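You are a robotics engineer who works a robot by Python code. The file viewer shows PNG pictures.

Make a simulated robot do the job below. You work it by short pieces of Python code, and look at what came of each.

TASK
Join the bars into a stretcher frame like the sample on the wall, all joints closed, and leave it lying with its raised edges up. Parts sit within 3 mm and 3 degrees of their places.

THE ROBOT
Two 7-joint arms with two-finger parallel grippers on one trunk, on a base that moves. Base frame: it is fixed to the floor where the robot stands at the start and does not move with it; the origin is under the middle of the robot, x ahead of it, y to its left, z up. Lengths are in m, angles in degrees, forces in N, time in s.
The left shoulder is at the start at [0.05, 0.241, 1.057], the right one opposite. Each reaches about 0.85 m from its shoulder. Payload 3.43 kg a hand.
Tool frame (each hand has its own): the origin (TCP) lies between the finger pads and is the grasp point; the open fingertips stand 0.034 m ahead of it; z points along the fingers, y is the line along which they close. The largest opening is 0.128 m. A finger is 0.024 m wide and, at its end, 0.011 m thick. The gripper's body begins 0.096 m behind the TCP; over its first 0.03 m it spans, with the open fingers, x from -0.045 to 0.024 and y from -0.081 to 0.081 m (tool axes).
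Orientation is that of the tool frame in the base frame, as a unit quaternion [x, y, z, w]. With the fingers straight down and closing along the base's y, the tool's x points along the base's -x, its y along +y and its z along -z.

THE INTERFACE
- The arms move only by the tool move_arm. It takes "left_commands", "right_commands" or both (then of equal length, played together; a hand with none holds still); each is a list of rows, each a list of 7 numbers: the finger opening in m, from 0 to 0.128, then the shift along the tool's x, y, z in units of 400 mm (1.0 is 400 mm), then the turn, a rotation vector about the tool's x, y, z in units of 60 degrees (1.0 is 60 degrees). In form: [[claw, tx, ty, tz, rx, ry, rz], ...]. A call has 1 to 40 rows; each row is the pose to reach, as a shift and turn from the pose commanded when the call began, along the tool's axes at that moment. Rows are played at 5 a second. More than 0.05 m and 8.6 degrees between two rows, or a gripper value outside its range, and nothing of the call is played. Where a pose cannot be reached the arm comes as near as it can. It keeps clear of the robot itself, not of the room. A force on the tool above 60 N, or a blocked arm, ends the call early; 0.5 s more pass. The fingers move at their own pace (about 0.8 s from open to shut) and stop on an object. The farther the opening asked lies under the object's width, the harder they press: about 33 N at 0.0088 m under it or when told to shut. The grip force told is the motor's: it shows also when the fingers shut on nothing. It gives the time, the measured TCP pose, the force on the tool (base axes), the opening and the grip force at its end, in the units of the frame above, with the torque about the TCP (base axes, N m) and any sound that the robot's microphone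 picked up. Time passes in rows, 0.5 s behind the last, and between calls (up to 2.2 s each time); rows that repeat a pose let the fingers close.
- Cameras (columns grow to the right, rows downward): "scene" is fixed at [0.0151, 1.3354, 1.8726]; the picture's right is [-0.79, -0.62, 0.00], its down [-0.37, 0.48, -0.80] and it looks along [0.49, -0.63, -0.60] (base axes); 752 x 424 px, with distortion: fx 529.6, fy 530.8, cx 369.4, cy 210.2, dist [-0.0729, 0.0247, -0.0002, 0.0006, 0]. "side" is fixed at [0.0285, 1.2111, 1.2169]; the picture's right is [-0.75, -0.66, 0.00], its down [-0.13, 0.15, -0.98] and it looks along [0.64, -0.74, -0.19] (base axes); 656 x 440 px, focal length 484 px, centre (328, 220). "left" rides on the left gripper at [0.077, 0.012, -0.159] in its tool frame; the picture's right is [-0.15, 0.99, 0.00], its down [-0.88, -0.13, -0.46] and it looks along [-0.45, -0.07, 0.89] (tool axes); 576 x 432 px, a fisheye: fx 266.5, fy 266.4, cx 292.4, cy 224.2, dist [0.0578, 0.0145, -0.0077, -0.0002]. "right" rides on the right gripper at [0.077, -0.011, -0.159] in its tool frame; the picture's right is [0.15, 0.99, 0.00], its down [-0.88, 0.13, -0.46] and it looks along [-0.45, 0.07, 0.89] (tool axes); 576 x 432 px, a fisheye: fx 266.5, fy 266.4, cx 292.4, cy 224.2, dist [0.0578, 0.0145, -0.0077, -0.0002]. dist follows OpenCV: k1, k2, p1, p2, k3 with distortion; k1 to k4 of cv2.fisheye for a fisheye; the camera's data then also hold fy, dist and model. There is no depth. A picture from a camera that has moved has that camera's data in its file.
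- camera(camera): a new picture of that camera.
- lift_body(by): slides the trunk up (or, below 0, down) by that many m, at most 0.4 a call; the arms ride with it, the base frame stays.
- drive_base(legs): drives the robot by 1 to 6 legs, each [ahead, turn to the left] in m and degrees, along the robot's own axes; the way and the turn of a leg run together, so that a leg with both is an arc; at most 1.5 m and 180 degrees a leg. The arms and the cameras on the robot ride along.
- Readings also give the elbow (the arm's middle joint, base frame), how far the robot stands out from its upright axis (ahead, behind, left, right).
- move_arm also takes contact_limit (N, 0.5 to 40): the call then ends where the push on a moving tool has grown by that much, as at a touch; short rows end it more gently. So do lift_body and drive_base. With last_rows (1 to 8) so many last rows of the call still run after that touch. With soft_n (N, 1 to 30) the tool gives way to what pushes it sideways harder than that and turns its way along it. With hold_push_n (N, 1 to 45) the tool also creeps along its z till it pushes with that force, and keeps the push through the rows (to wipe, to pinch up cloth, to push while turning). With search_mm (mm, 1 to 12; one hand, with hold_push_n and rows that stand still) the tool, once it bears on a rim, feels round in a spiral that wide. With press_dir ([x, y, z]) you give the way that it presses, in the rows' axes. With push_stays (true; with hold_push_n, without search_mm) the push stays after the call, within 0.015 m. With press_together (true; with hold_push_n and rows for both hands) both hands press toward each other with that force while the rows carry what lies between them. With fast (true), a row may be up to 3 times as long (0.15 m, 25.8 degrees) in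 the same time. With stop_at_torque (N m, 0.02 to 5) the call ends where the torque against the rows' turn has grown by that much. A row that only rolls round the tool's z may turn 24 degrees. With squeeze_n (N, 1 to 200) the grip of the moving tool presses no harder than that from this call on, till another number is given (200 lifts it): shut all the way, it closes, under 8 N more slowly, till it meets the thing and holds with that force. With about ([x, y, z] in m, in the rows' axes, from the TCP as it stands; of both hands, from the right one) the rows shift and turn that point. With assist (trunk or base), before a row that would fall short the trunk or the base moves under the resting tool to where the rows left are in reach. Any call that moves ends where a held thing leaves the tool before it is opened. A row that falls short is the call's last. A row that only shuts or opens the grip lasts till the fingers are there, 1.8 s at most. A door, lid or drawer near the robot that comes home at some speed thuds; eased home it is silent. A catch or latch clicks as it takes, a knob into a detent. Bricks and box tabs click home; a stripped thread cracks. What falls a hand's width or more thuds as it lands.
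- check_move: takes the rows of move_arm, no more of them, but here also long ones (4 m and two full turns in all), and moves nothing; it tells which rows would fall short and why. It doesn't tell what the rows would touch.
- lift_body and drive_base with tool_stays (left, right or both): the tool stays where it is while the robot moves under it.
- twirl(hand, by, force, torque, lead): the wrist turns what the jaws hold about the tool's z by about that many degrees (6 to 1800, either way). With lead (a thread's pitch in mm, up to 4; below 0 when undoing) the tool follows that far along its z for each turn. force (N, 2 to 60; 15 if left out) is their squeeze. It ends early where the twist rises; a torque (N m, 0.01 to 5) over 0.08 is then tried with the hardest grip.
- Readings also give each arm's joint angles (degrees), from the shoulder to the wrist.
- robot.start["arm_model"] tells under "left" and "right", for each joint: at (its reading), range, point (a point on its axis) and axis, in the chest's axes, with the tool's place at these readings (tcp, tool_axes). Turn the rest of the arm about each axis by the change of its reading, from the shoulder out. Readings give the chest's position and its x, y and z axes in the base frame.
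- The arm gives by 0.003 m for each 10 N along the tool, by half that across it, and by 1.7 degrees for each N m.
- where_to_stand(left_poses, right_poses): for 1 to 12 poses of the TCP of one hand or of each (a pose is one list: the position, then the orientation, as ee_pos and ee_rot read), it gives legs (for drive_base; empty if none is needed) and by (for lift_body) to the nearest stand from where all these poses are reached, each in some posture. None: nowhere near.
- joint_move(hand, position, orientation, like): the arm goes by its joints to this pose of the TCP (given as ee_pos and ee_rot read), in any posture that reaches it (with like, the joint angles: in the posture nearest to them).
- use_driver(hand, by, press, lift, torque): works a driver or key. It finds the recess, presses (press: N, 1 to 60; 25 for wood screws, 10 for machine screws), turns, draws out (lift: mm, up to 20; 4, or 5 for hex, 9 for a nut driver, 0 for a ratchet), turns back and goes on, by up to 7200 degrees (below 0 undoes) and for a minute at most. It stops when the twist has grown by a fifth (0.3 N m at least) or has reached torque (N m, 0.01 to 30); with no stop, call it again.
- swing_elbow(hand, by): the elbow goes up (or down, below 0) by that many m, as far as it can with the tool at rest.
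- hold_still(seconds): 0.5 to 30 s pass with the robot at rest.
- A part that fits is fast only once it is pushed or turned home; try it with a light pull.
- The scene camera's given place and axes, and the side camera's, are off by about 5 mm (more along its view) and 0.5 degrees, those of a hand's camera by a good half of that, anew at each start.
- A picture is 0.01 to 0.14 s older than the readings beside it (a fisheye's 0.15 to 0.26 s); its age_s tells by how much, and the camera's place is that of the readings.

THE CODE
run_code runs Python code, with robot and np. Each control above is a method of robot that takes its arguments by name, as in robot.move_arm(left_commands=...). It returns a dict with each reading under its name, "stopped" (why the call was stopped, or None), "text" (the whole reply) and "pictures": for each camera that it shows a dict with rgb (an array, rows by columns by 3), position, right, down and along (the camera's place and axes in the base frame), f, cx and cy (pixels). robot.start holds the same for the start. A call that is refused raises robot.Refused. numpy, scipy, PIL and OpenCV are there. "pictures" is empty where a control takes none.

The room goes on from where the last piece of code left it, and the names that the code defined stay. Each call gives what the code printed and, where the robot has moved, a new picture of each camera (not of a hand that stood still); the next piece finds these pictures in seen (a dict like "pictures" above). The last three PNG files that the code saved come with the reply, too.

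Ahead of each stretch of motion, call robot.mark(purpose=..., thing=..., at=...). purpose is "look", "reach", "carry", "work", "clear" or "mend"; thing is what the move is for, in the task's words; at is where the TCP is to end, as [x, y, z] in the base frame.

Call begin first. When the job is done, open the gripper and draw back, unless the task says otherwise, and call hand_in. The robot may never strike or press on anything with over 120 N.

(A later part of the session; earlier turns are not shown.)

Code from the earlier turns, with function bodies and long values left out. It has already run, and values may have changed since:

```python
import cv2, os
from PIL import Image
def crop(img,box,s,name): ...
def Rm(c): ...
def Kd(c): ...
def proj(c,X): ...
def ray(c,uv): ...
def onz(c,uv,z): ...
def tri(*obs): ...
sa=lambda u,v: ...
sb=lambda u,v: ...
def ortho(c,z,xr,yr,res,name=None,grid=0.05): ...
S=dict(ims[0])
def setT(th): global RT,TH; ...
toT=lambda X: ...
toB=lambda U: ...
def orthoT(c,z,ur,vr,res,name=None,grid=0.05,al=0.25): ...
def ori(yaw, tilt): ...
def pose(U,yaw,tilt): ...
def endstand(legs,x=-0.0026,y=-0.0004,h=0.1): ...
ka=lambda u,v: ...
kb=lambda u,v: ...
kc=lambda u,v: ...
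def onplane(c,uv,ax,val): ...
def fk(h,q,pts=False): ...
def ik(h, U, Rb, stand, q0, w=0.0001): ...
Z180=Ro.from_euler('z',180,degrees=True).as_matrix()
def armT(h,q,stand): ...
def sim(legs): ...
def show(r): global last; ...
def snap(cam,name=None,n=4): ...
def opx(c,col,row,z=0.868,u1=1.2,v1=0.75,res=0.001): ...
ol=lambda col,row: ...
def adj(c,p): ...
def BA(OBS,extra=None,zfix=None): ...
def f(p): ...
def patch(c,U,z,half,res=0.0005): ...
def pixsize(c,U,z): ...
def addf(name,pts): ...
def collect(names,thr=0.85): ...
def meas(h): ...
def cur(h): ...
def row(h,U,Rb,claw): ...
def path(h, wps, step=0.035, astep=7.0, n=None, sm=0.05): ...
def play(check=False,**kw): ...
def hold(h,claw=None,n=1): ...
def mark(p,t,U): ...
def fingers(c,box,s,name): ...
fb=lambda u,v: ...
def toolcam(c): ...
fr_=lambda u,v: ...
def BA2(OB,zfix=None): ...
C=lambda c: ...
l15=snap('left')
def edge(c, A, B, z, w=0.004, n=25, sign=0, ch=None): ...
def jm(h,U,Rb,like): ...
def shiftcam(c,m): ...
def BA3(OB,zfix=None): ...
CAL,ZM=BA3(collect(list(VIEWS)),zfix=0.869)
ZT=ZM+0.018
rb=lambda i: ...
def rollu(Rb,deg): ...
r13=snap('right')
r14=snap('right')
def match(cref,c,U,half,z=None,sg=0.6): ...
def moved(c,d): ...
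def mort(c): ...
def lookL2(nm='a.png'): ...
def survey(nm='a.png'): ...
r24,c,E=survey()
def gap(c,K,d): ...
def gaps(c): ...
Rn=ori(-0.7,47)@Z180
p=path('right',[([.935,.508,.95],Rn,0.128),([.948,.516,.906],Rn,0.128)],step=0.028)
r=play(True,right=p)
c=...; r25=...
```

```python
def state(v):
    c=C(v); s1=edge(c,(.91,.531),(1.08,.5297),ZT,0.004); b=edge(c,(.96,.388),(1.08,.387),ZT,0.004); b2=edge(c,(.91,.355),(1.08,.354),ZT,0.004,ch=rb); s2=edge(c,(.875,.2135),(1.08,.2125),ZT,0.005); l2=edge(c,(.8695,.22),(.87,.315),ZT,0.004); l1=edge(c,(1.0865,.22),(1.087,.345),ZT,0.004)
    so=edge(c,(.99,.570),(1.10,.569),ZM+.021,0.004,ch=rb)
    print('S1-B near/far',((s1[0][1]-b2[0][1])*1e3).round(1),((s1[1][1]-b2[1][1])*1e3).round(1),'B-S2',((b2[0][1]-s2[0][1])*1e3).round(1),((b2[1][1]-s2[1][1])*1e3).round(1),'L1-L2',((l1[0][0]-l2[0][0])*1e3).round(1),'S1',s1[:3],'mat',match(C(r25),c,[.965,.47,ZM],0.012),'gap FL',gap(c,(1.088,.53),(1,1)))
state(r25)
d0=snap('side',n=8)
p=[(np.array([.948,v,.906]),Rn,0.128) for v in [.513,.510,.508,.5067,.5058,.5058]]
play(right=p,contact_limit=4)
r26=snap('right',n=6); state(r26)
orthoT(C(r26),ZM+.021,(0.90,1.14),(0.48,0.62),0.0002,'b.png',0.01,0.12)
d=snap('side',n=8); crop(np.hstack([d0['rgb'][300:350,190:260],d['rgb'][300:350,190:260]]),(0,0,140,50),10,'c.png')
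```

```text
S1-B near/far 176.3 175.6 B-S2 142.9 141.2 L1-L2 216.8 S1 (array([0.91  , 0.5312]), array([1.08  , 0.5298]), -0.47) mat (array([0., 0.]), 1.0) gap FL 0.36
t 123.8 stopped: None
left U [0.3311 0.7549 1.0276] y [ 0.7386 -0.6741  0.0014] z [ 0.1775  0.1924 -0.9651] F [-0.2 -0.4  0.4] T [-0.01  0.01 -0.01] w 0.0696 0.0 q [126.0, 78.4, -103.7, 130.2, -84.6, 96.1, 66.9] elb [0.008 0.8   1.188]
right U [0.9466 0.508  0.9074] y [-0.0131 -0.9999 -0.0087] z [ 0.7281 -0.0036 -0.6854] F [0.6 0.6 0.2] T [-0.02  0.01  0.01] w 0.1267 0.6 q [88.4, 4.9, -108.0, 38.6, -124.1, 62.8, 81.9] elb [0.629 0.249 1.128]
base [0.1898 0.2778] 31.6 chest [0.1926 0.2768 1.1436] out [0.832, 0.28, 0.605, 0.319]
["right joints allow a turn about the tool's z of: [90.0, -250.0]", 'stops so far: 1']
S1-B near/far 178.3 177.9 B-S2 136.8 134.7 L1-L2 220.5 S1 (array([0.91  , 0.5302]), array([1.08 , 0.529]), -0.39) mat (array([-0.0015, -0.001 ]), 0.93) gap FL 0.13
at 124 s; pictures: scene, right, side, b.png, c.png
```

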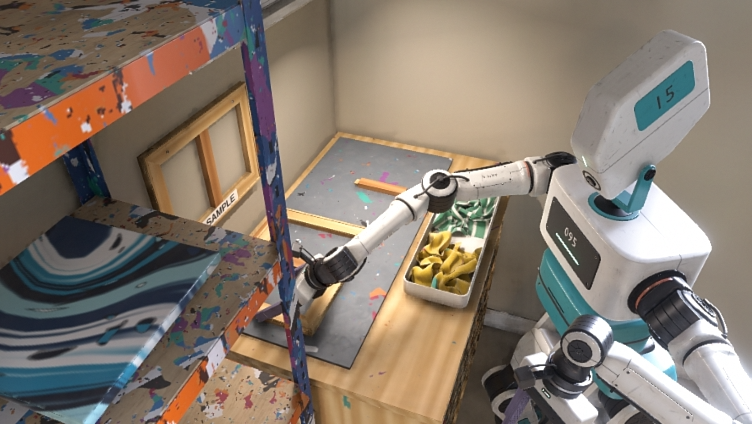

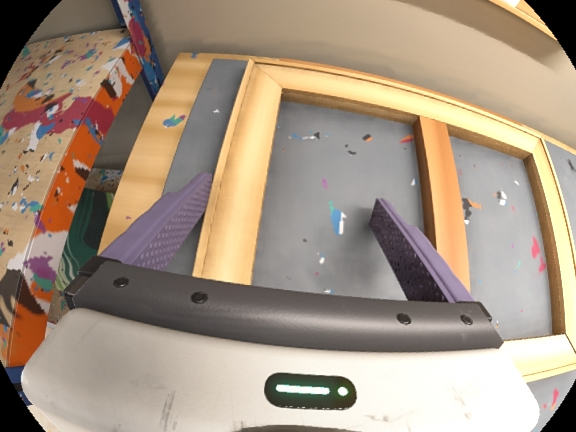

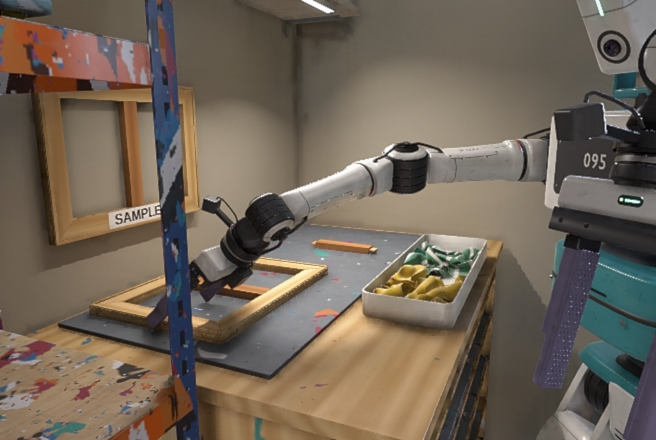

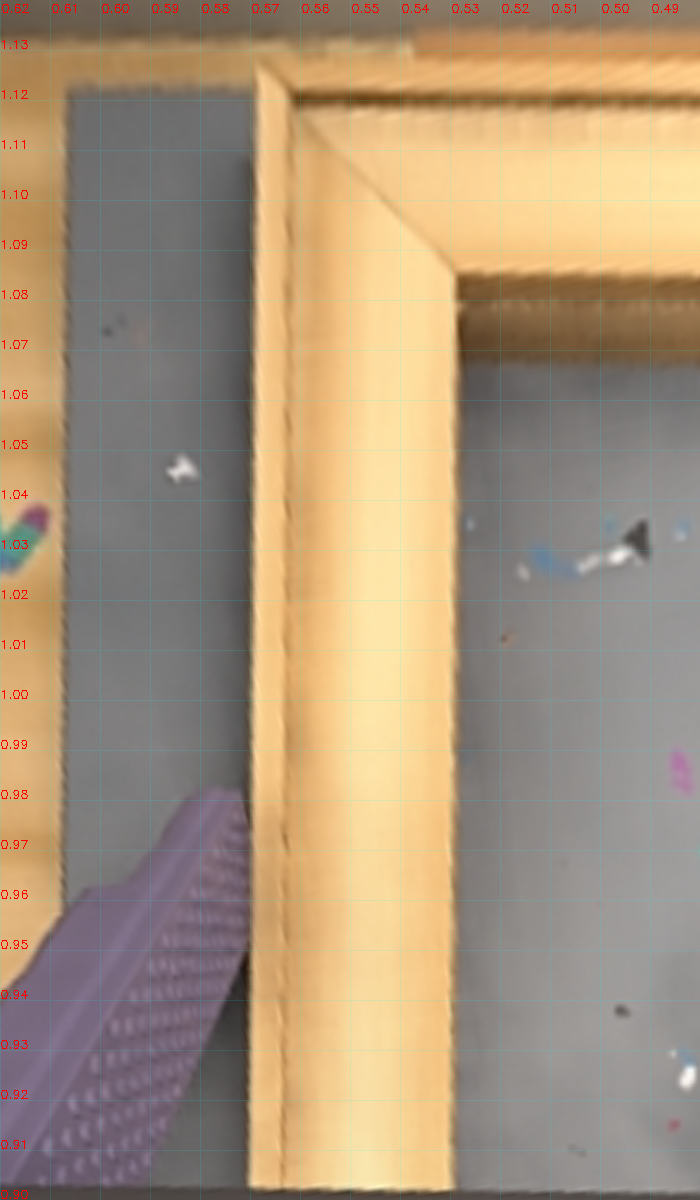

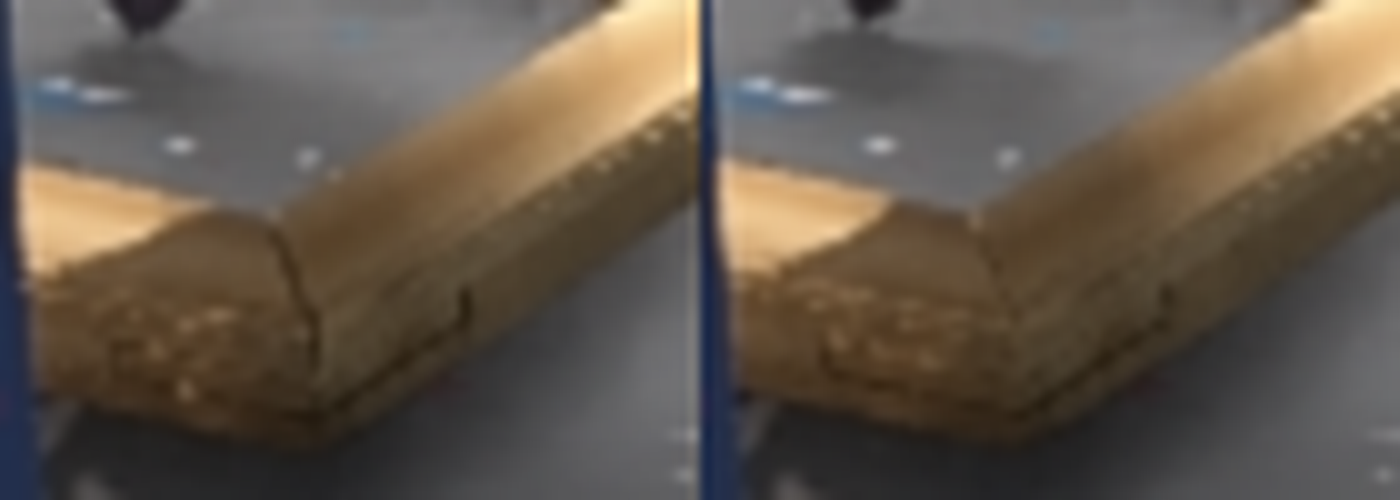

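```python
crop(np.hstack([r25['rgb'][290:390,490:576],r26['rgb'][290:390,490:576]]),(0,0,172,100),8,'c.png')
Rn2=ori(-0.4,25)@Z180
mark('work','second short bar',[.885,.232,.9085])
p=path('right',[([.945,.511,.915],Rn,0.128),([.925,.505,.955],Rn,0.128),([.885,.235,.955],Rn2,0.128),([.885,.2255,.9085],Rn2,0.128)],step=0.03,sm=0.02)
r=play(True,right=p); print([np.round(w[0],3) for w in p])
if 'every row' in r['text']:
    play(right=p+[p[-1]])
    r27=snap('right',n=6); c=C(r27)
    orthoT(c,ZT,(0.8,1.12),(0.12,0.6),0.00035,'a.png',0.02,0.12)
    orthoT(c,ZM+.014,(0.82,0.94),(0.13,0.25),0.00012,'b.png',0.01,0.12)
    print(edge(c,(.92,.169),(1.04,.169),ZM+.021,0.004,ch=rb),edge(c,(.88,.209),(1.04,.209),ZT,0.004),gap(c,(.867,.209),(-1,-1)))
```

```text
15 every row is in reach
[array([0.945, 0.509, 0.914]), array([0.937, 0.509, 0.931]), array([0.925, 0.501, 0.953]), array([0.92 , 0.474, 0.955]), array([0.916, 0.446, 0.955]), array([0.912, 0.417, 0.955]), array([0.908, 0.389, 0.955]), array([0.904, 0.36 , 0.955]), array([0.899, 0.331, 0.955]), array([0.895, 0.303, 0.955]), array([0.891, 0.274, 0.955]), array([0.887, 0.246, 0.955]), array([0.885, 0.231, 0.937]), array([0.885, 0.227, 0.918]), array([0.885, 0.225, 0.909])]
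t 127.2 stopped: None
left U [0.331  0.7548 1.0275] y [ 0.7386 -0.6741  0.0014] z [ 0.1775  0.1924 -0.9651] F [-0.1 -0.2 -0.1] T [-0.02 -0.04  0.  ] w 0.0696 0.0 q [125.9, 78.5, -103.9, 130.3, -84.8, 95.9, 66.9] elb [0.01  0.8   1.188]
right U [0.885  0.2252 0.908 ] y [-0.0052 -1.     -0.0076] z [ 0.4216  0.0047 -0.9068] F [-0.5 -0.5  0.2] T [ 0.01 -0.01 -0.01] w 0.1266 0.2 q [99.7, 59.8, -107.2, 94.2, -109.3, 71.0, 70.8] elb [ 0.643 -0.036  1.168]
base [0.1898 0.2778] 31.6 chest [0.1916 0.2759 1.1455] out [0.625, 0.28, 0.605, 0.566]
["right joints allow a turn about the tool's z of: [100.0, -240.0]", 'stops so far: 1']
(array([0.92  , 0.1695]), array([1.04 , 0.169]), -0.24, 25, 0.09) (array([0.88 , 0.209]), array([1.04  , 0.2087]), -0.11, 25, 0.13) 1.22
at 127 s; pictures: scene, right, side, c.png, a.png, b.png
```

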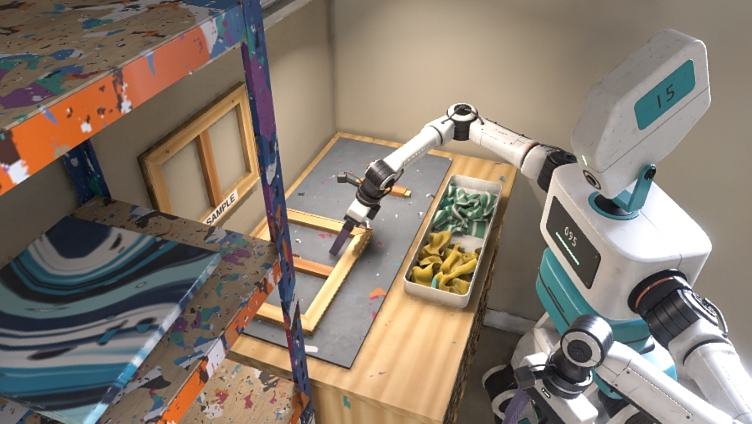

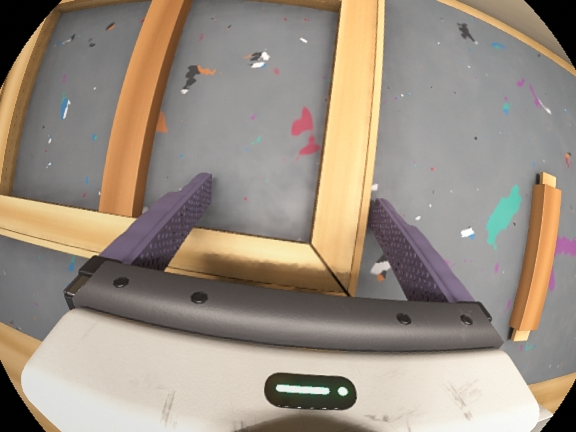

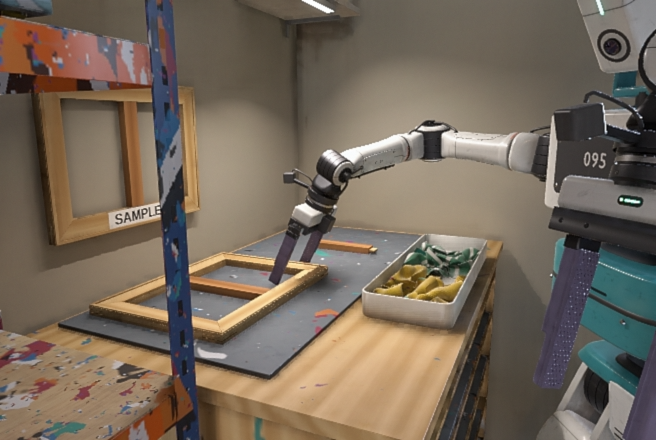

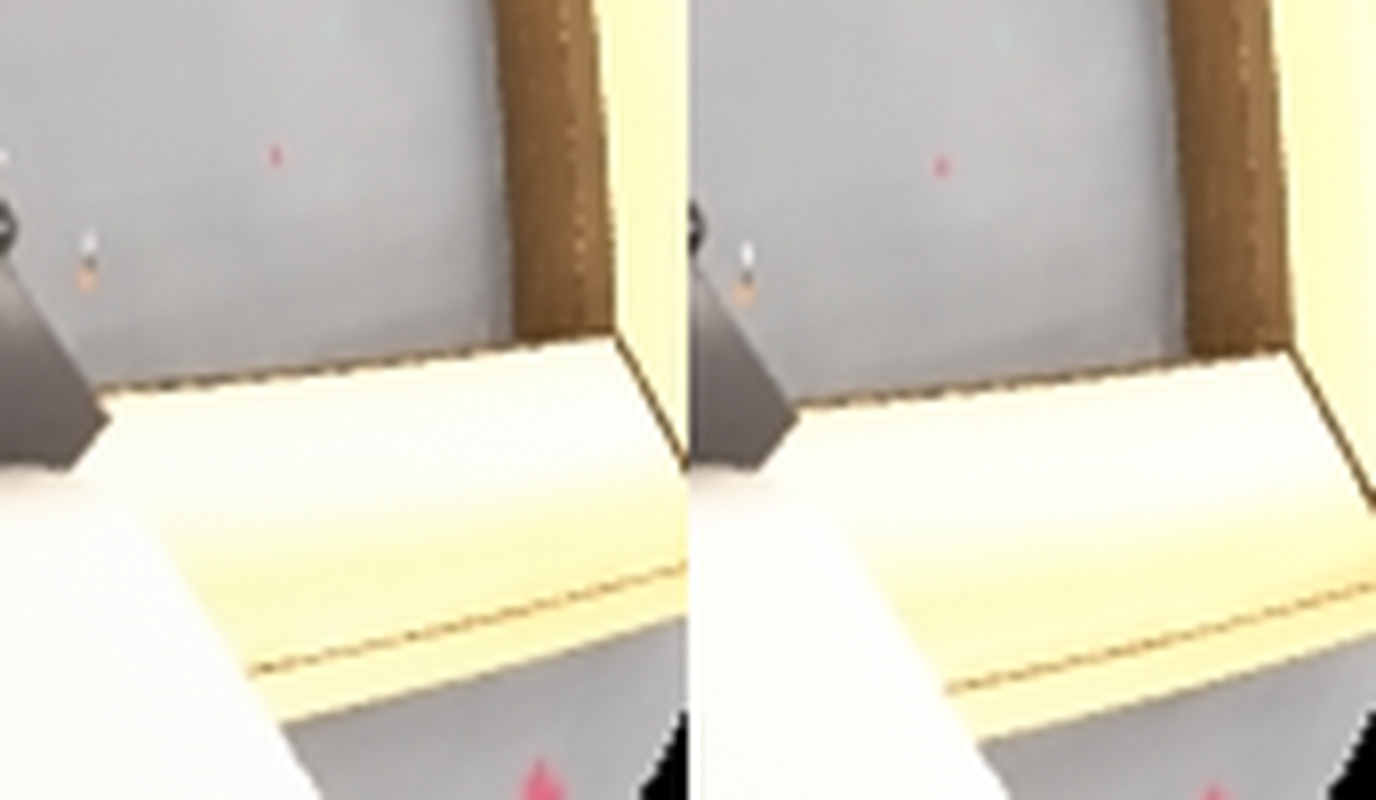

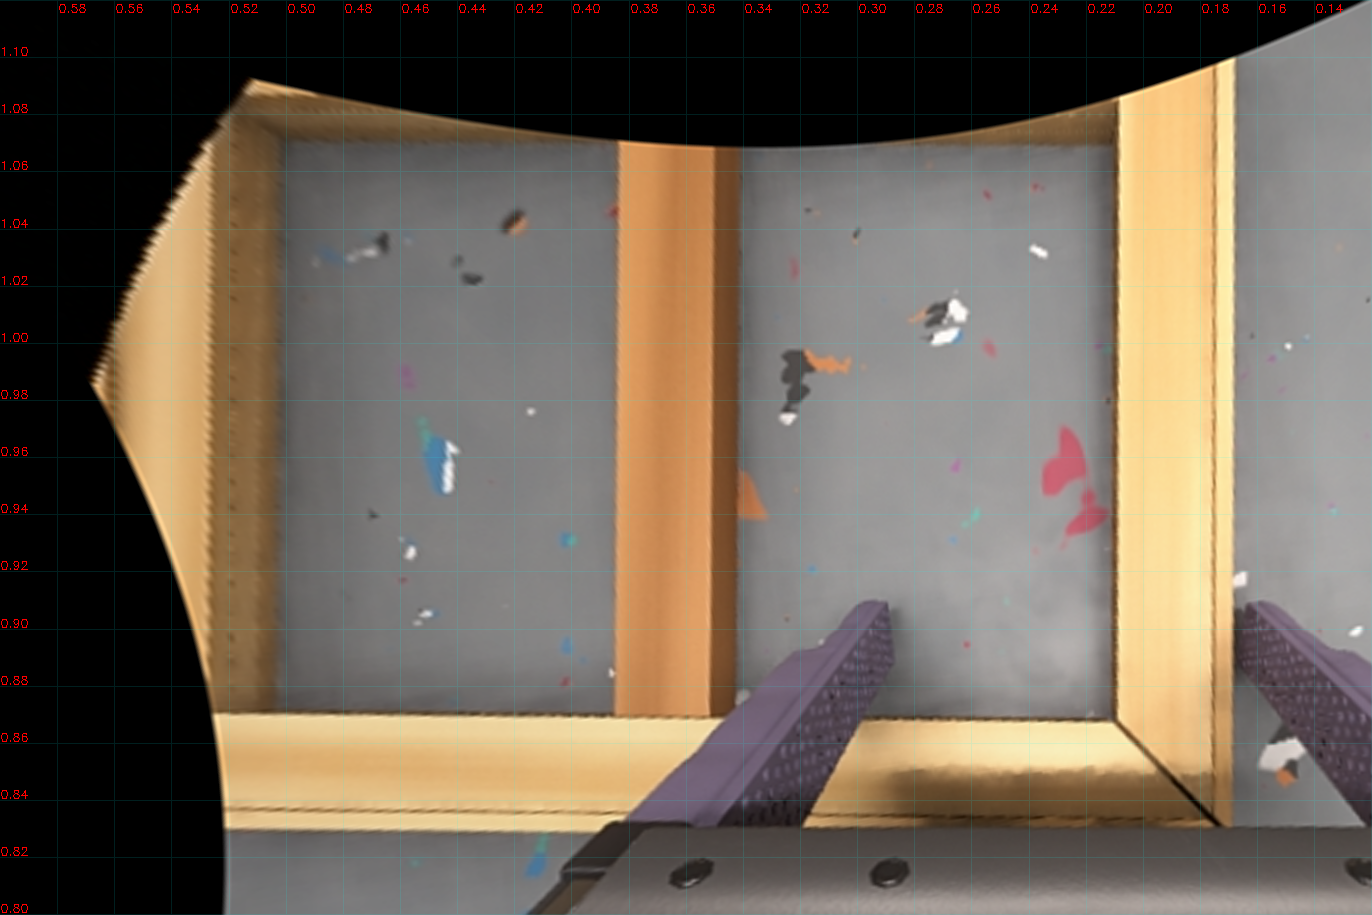

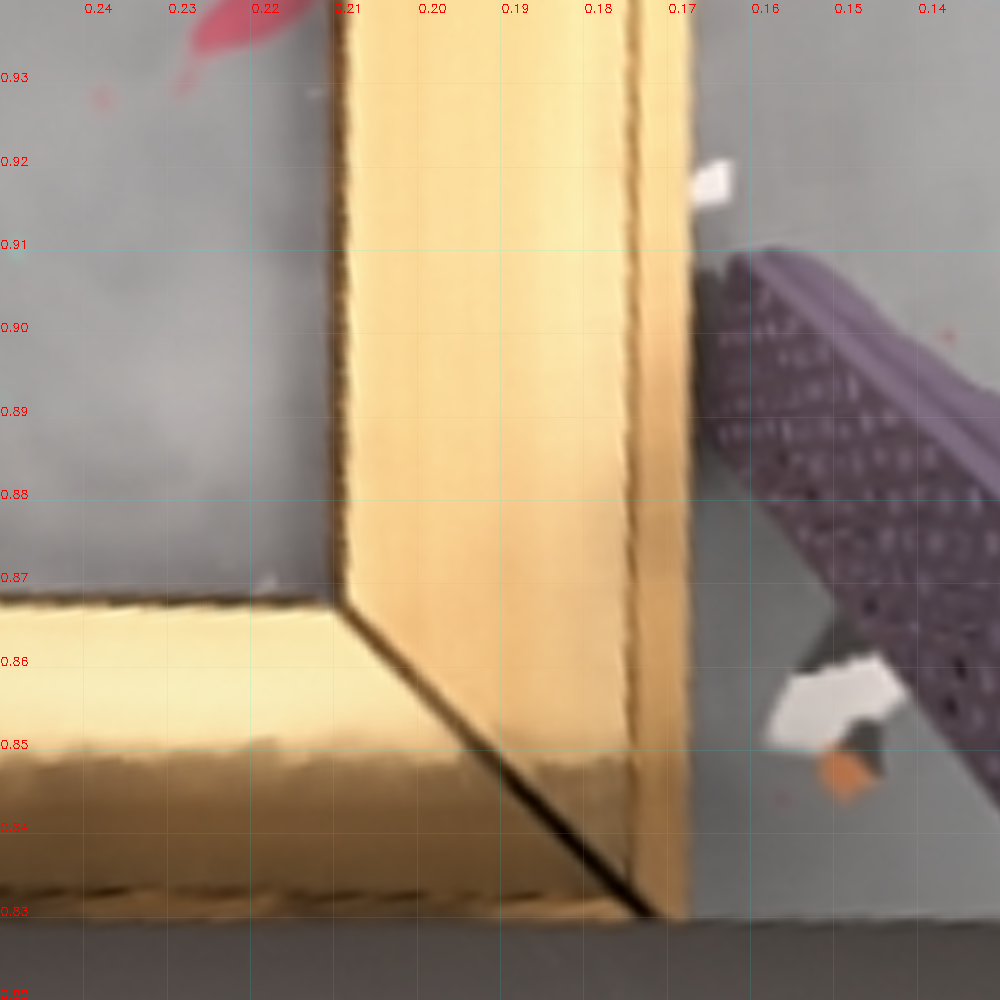

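```python
p=[(np.array([.885,v,.9085]),Rn2,0.128) for v in [.228,.2305,.232,.233,.233]]
play(right=p,contact_limit=4)
r28=snap('right',n=6); c=C(r28)
orthoT(c,ZT,(0.8,1.12),(0.12,0.6),0.00035,'a.png',0.02,0.12)
orthoT(c,ZM+.014,(0.82,0.94),(0.13,0.25),0.00012,'b.png',0.01,0.12)
print(edge(c,(.88,.21),(1.04,.209),ZT,0.004),gap(c,(.867,.21),(-1,-1)))
```

```text
t 128.4 stopped: None
left U [0.3311 0.7548 1.0276] y [ 0.7386 -0.6741  0.0014] z [ 0.1775  0.1924 -0.9651] F [-1.  -0.1  1.2] T [-0.04 -0.01 -0.01] w 0.0696 0.2 q [125.9, 78.5, -103.9, 130.3, -84.8, 95.9, 66.9] elb [0.01  0.8   1.188]
right U [0.8849 0.2337 0.9087] y [-0.0052 -1.     -0.0076] z [ 0.4216  0.0047 -0.9068] F [-0.6 -0.8 -0.9] T [-0.04  0.01  0.01] w 0.1267 0.1 q [99.5, 58.8, -107.0, 93.9, -109.4, 71.2, 71.5] elb [ 0.642 -0.028  1.17 ]
base [0.1898 0.2778] 31.6 chest [0.1916 0.276  1.1455] out [0.628, 0.28, 0.605, 0.563]
["right joints allow a turn about the tool's z of: [100.0, -240.0]", 'stops so far: 1']
(array([0.88  , 0.2115]), array([1.04  , 0.2103]), -0.45, 24, 0.12) 0.95
at 128 s; pictures: scene, right, side, a.png, b.png
```

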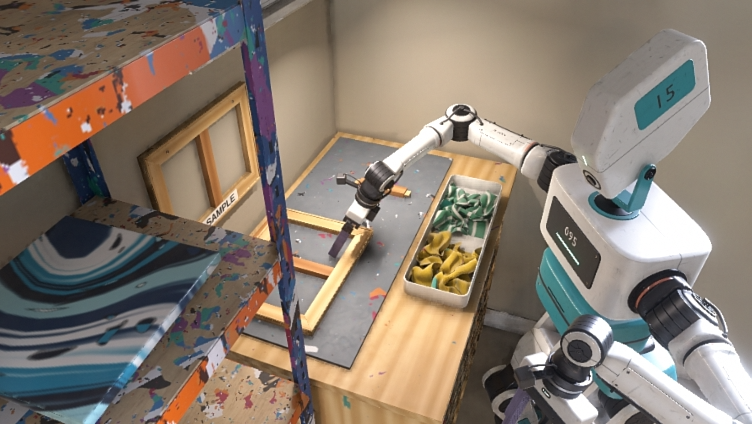

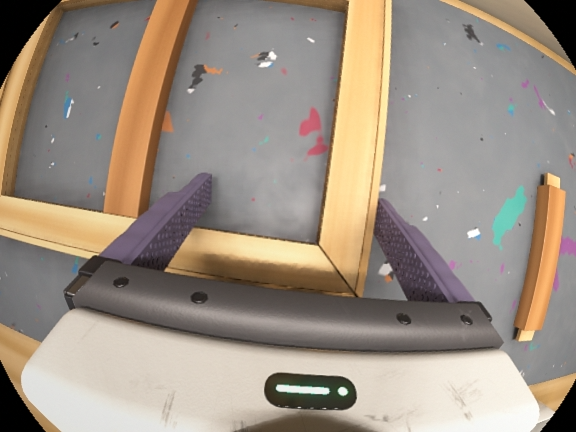

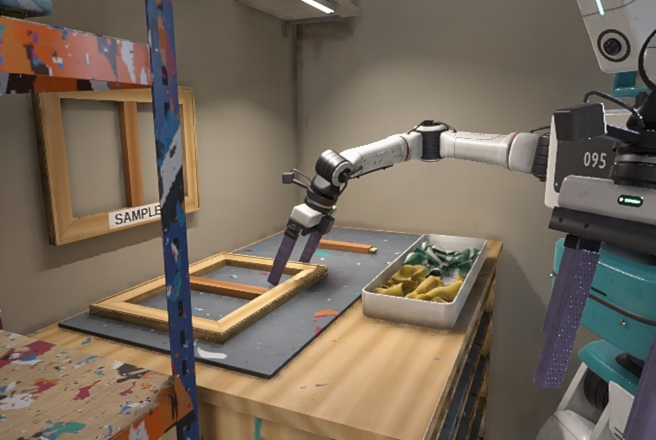

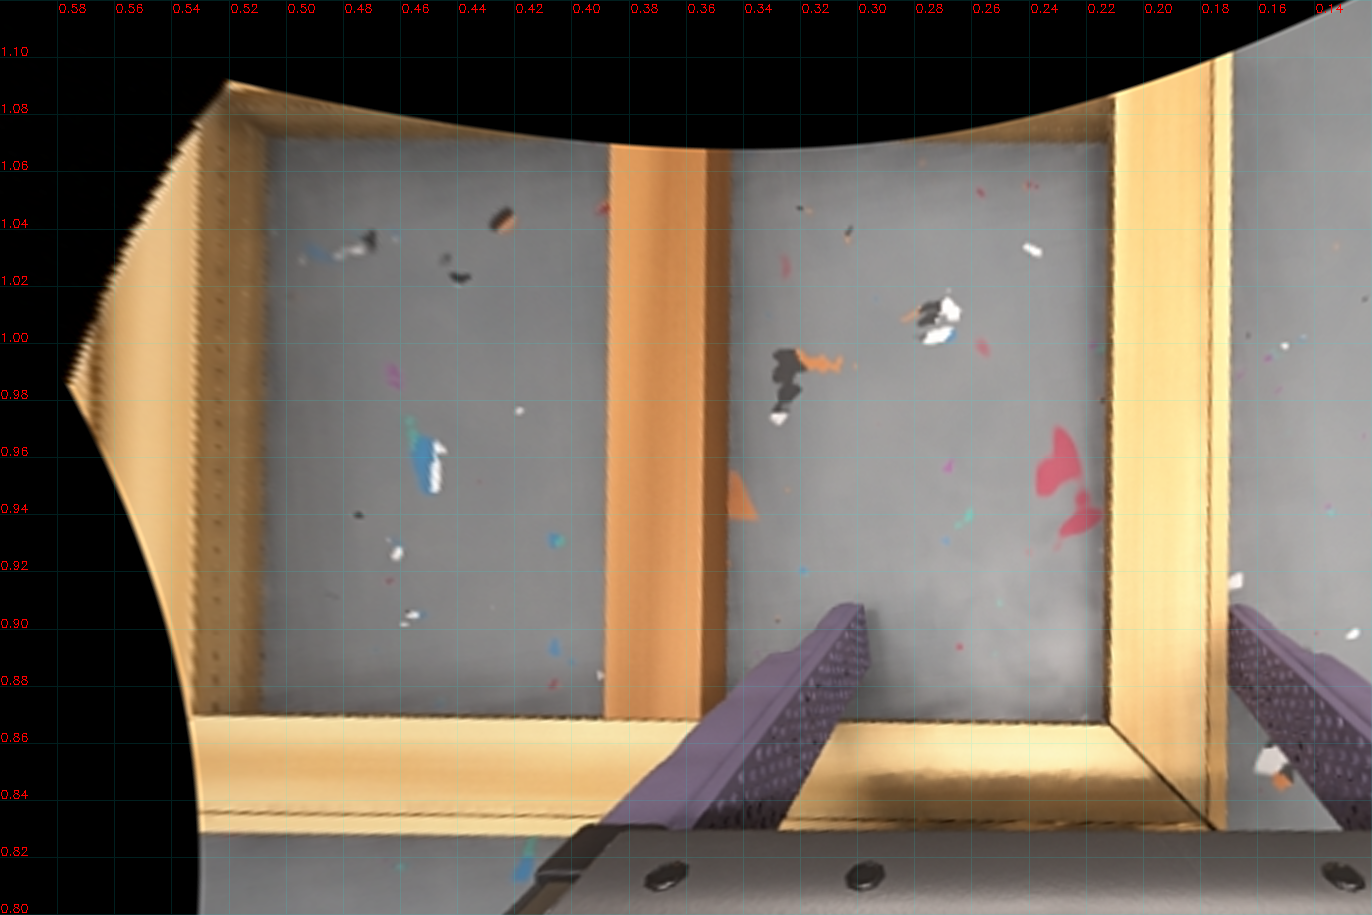

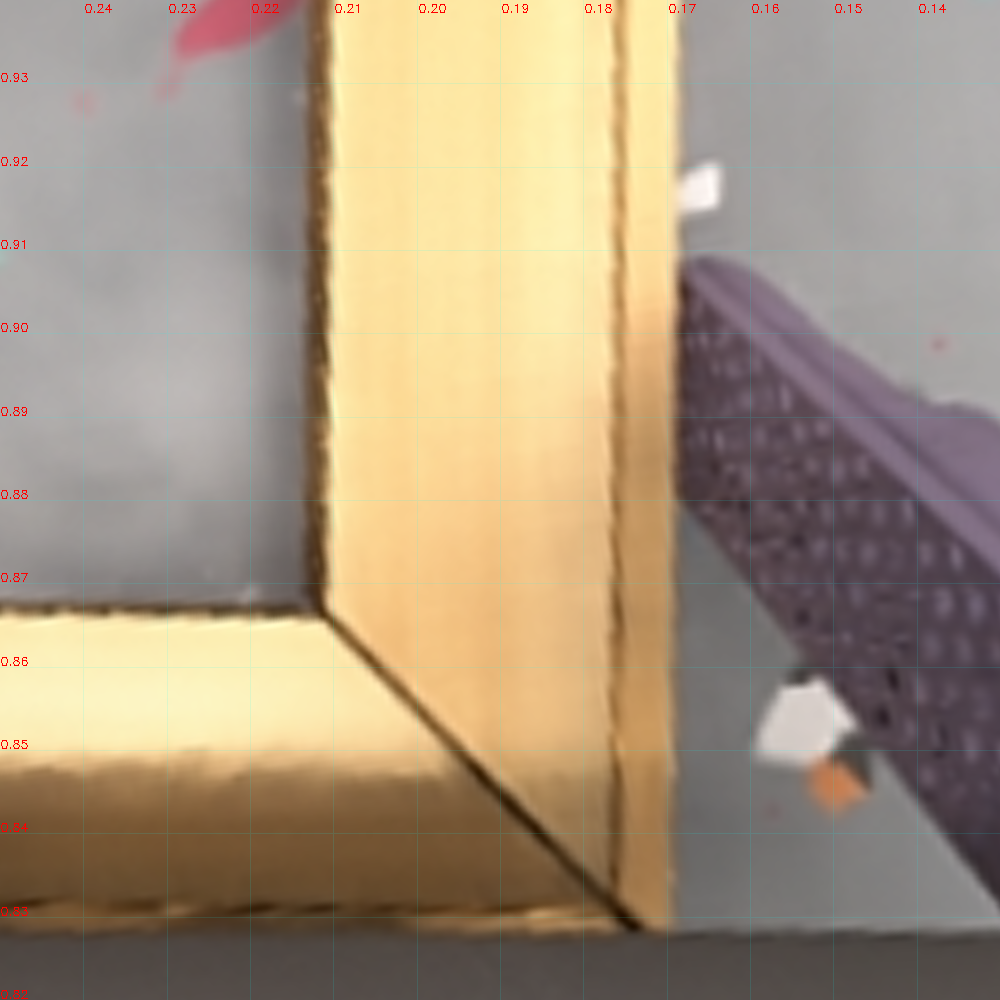

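```python
p=[(np.array([.885,v,.9085]),Rn2,0.128) for v in [.2339,.2339]]
play(right=p,contact_limit=4)
r29=snap('right',n=6); c=C(r29)
orthoT(c,ZM+.014,(0.82,0.94),(0.13,0.25),0.00012,'b.png',0.01,0.12)
print(edge(c,(.88,.21),(1.04,.209),ZT,0.004),gap(c,(.867,.211),(-1,-1)))
```

```text
t 129.0 stopped: None
left U [0.3311 0.7548 1.0276] y [ 0.7386 -0.6741  0.0014] z [ 0.1775  0.1924 -0.9651] F [ 0.1 -0.3 -0.9] T [-0.01 -0.03  0.01] w 0.0696 0.1 q [125.9, 78.5, -103.9, 130.3, -84.8, 95.9, 66.9] elb [0.01  0.8   1.188]
right U [0.8854 0.2352 0.9099] y [-0.0052 -1.     -0.0076] z [ 0.4216  0.0047 -0.9068] F [ 0.2 -0.7  0.7] T [-0.02  0.01  0.  ] w 0.1267 0.1 q [99.4, 58.5, -106.9, 93.6, -109.3, 71.3, 71.5] elb [ 0.642 -0.029  1.172]
base [0.1898 0.2778] 31.6 chest [0.1916 0.2758 1.1455] out [0.629, 0.28, 0.605, 0.563]
["right joints allow a turn about the tool's z of: [100.0, -240.0]", 'stops so far: 1']
(array([0.88  , 0.2106]), array([1.04  , 0.2088]), -0.66, 24, 0.14) 0.53
at 129 s; pictures: scene, side, b.png
```

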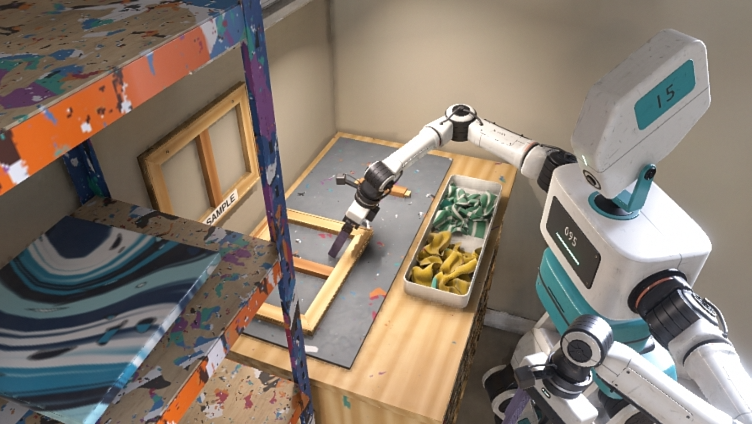

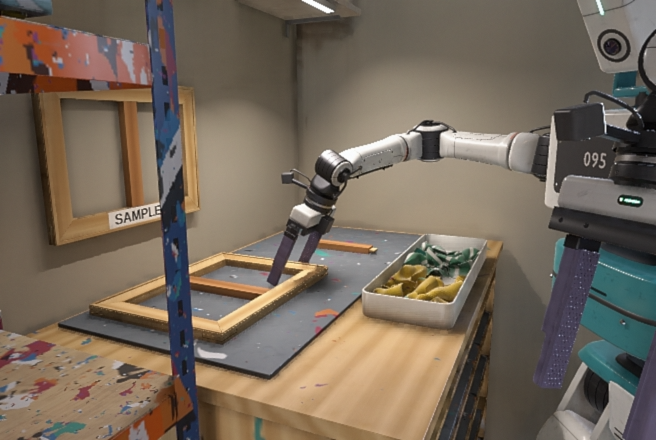

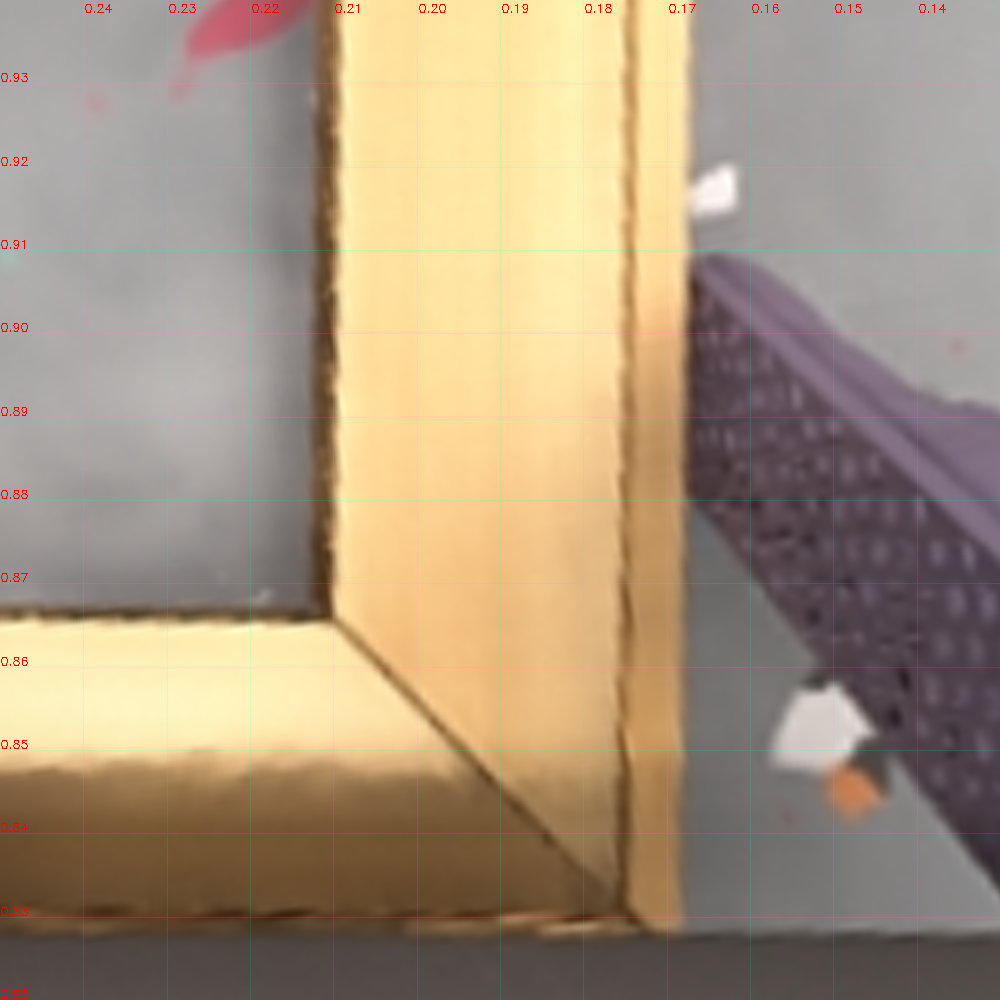

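```python
mark('clear','stretcher frame',[.77,.33,1.02])
p=[(np.array([.885,.231,.910]),Rn2,0.128)]+path('right',[([.878,.229,.95],Rn2,0.128),([.77,.33,1.02],ori(5,33)@Z180,0.128)],step=0.03,sm=0.03)
p[1]=(np.array([.884,.229,max(p[1][0][2],.916)]),Rn2,0.128)
p[2]=(np.array([p[2][0][0],.229,p[2][0][2]]),p[2][1],0.128)
play(right=p+[p[-1]]*2)
r30,c,E=survey(); gaps(c)
s=snap('scene',n=4); d=snap('side',n=4); crop(d['rgb'],(20,70,510,390),3,'b.png')
Image.fromarray(np.vstack([orthoT(C(S),ZT,(0.45,1.2),(-0.45,0.75),0.0012,None,0.1),orthoT(C(s),ZT,(0.45,1.2),(-0.45,0.75),0.0012,None,0.1)])).save('c.png')
```

```text
t 131.5 stopped: None
left U [0.3311 0.7548 1.0276] y [ 0.7386 -0.6741  0.0014] z [ 0.1775  0.1924 -0.9651] F [-0.7 -0.1 -0.2] T [0.02 0.02 0.01] w 0.0696 0.1 q [126.0, 78.4, -103.8, 130.2, -84.7, 96.0, 66.9] elb [0.01  0.8   1.188]
right U [0.7706 0.3293 1.0209] y [ 0.085  -0.9963 -0.0075] z [ 0.5384  0.0523 -0.8411] F [0.9 0.2 0.4] T [-0.   -0.04  0.  ] w 0.1266 0.0 q [111.0, 48.7, -100.9, 113.9, -108.2, 89.0, 91.0] elb [0.654 0.02  1.221]
base [0.1898 0.2778] 31.6 chest [0.1926 0.2764 1.1447] out [0.579, 0.28, 0.605, 0.525]
["right joints allow a turn about the tool's z of: [80.0, -260.0]", 'stops so far: 1']
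L1l (array([1.0866, 0.395 ]), array([1.0873, 0.525 ]), 89.66, 25, 0.2)
L1r (array([1.0852, 0.215 ]), array([1.0862, 0.345 ]), 89.54, 25, 0.19)
L2 (array([0.8671, 0.28  ]), array([0.8687, 0.45  ]), 89.44, 23, 0.23)
S1 (array([0.875 , 0.5304]), array([1.08  , 0.5284]), -0.55, 24, 0.13)
S2 (array([0.875 , 0.2114]), array([1.08  , 0.2096]), -0.5, 25, 0.23)
Bl (array([0.875 , 0.3869]), array([1.06  , 0.3854]), -0.47, 25, 0.3)
Br (array([0.875 , 0.3527]), array([1.06  , 0.3513]), -0.42, 23, 0.24)
far-left nan far-right 0.1 near-left 0.07 near-right 0.22
at 132 s; pictures: scene, right, side, a.png, b.png, c.png
```

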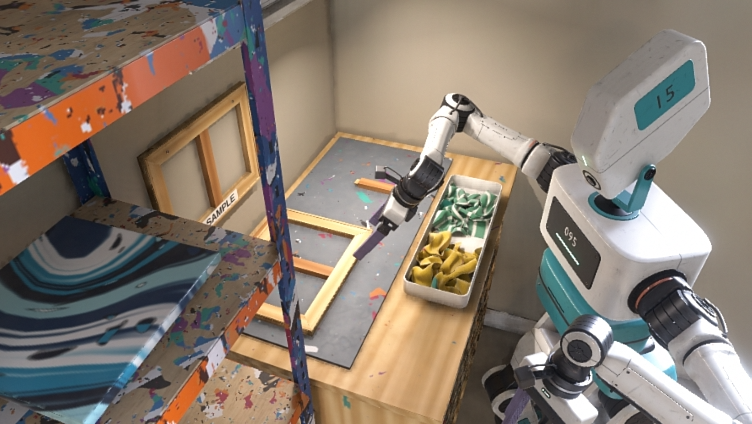

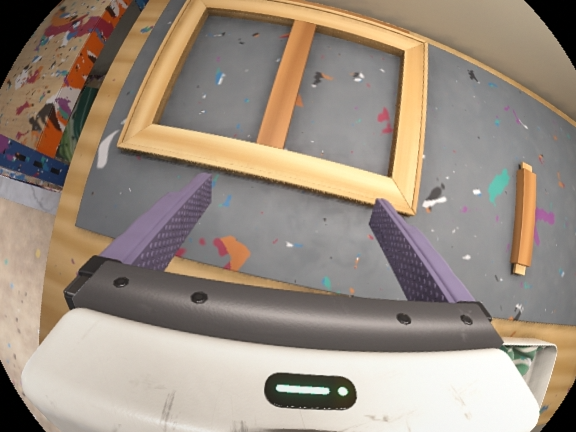

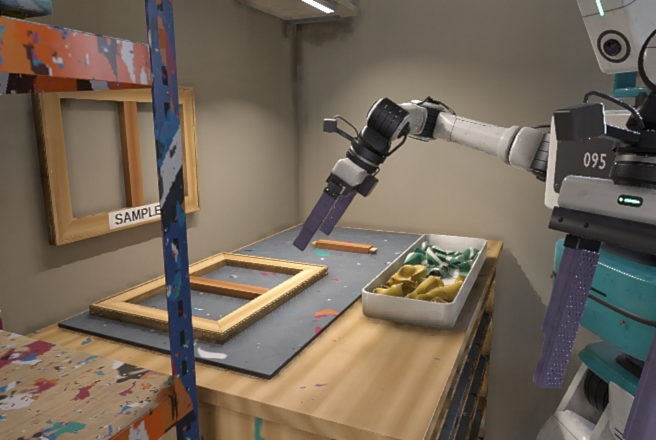

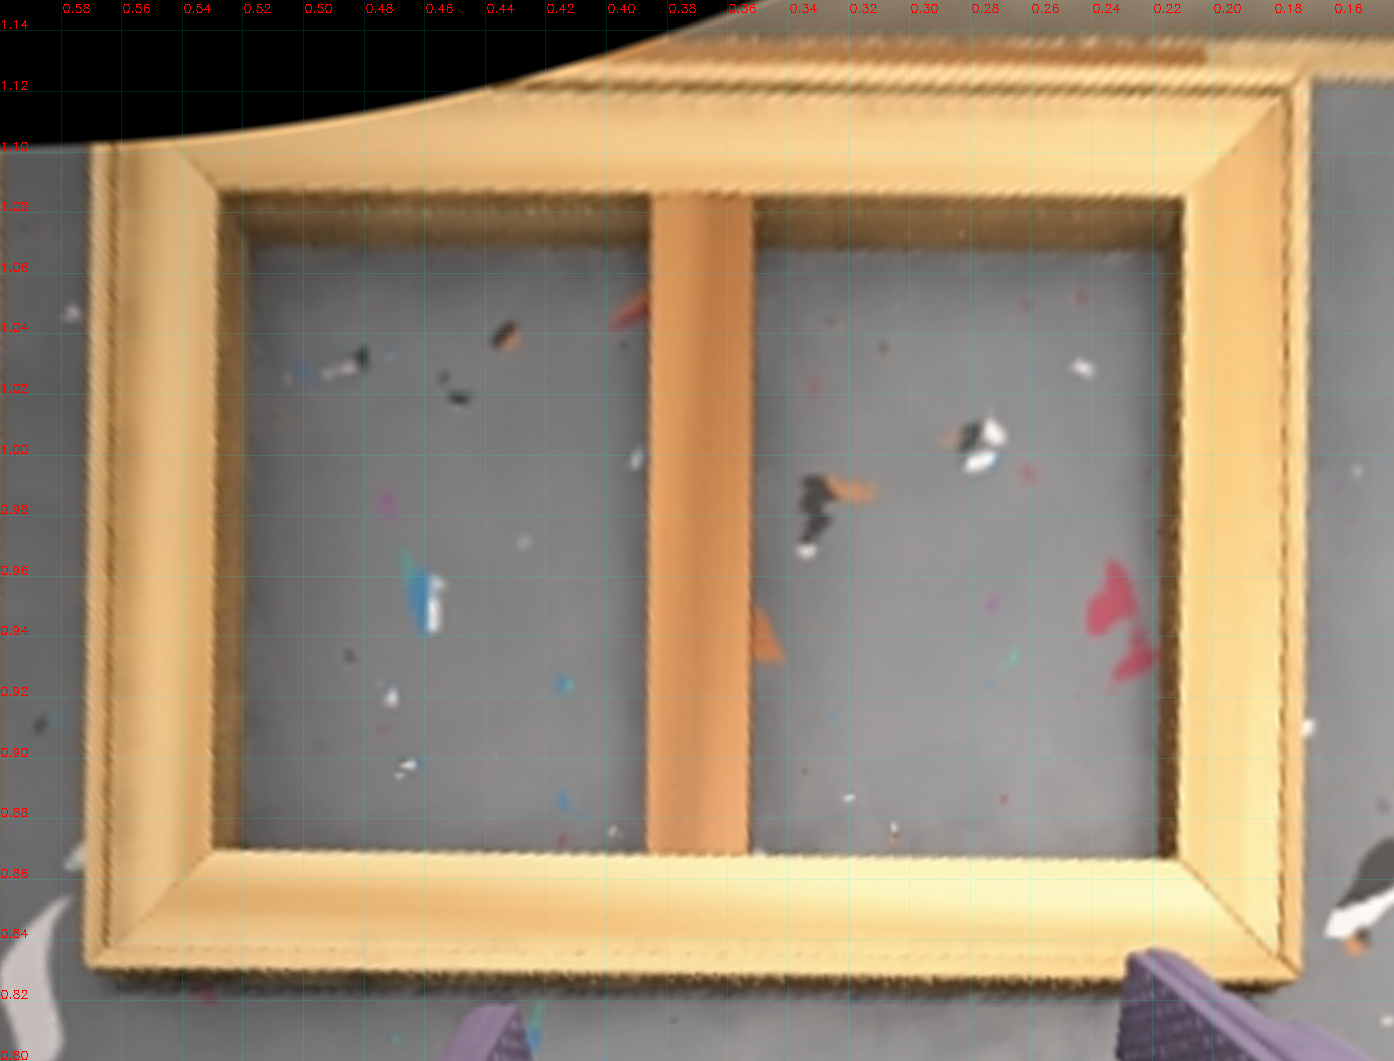

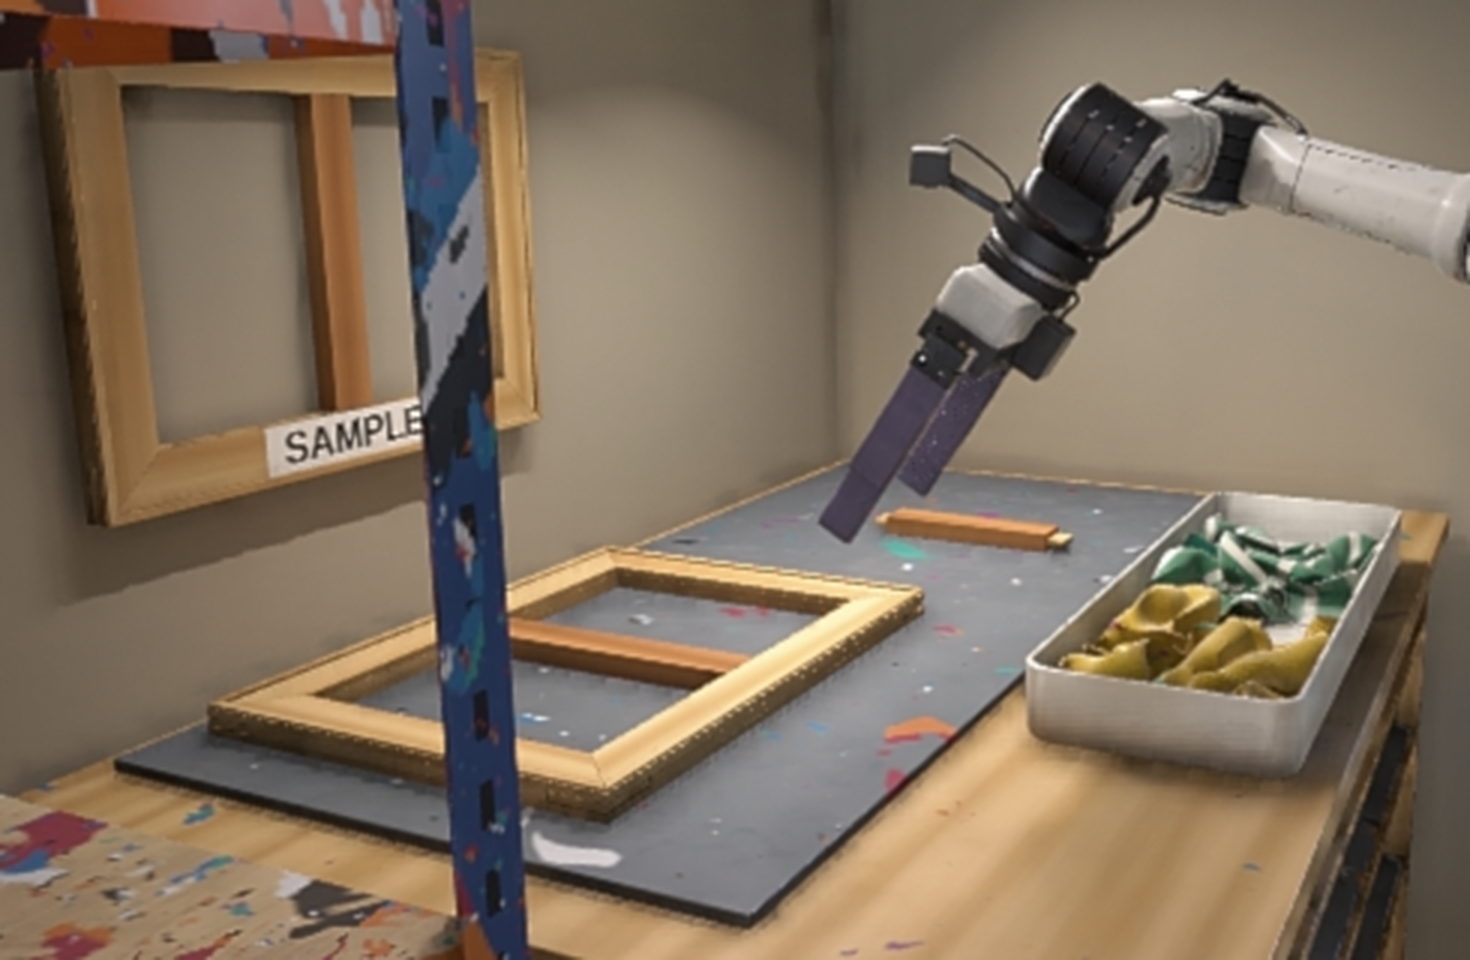

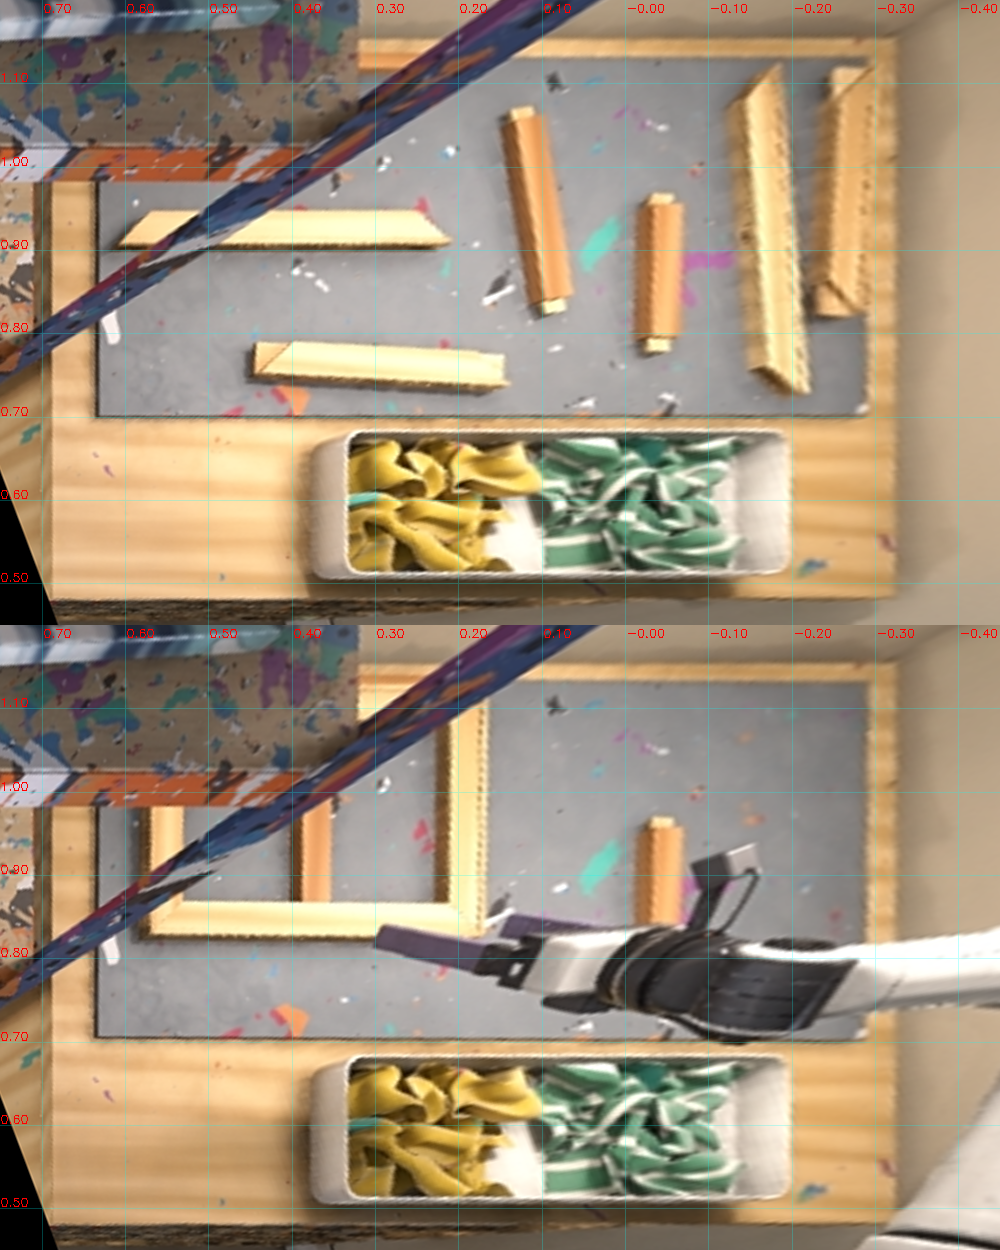

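Request:
hand_in()

```text
Handed in.
```

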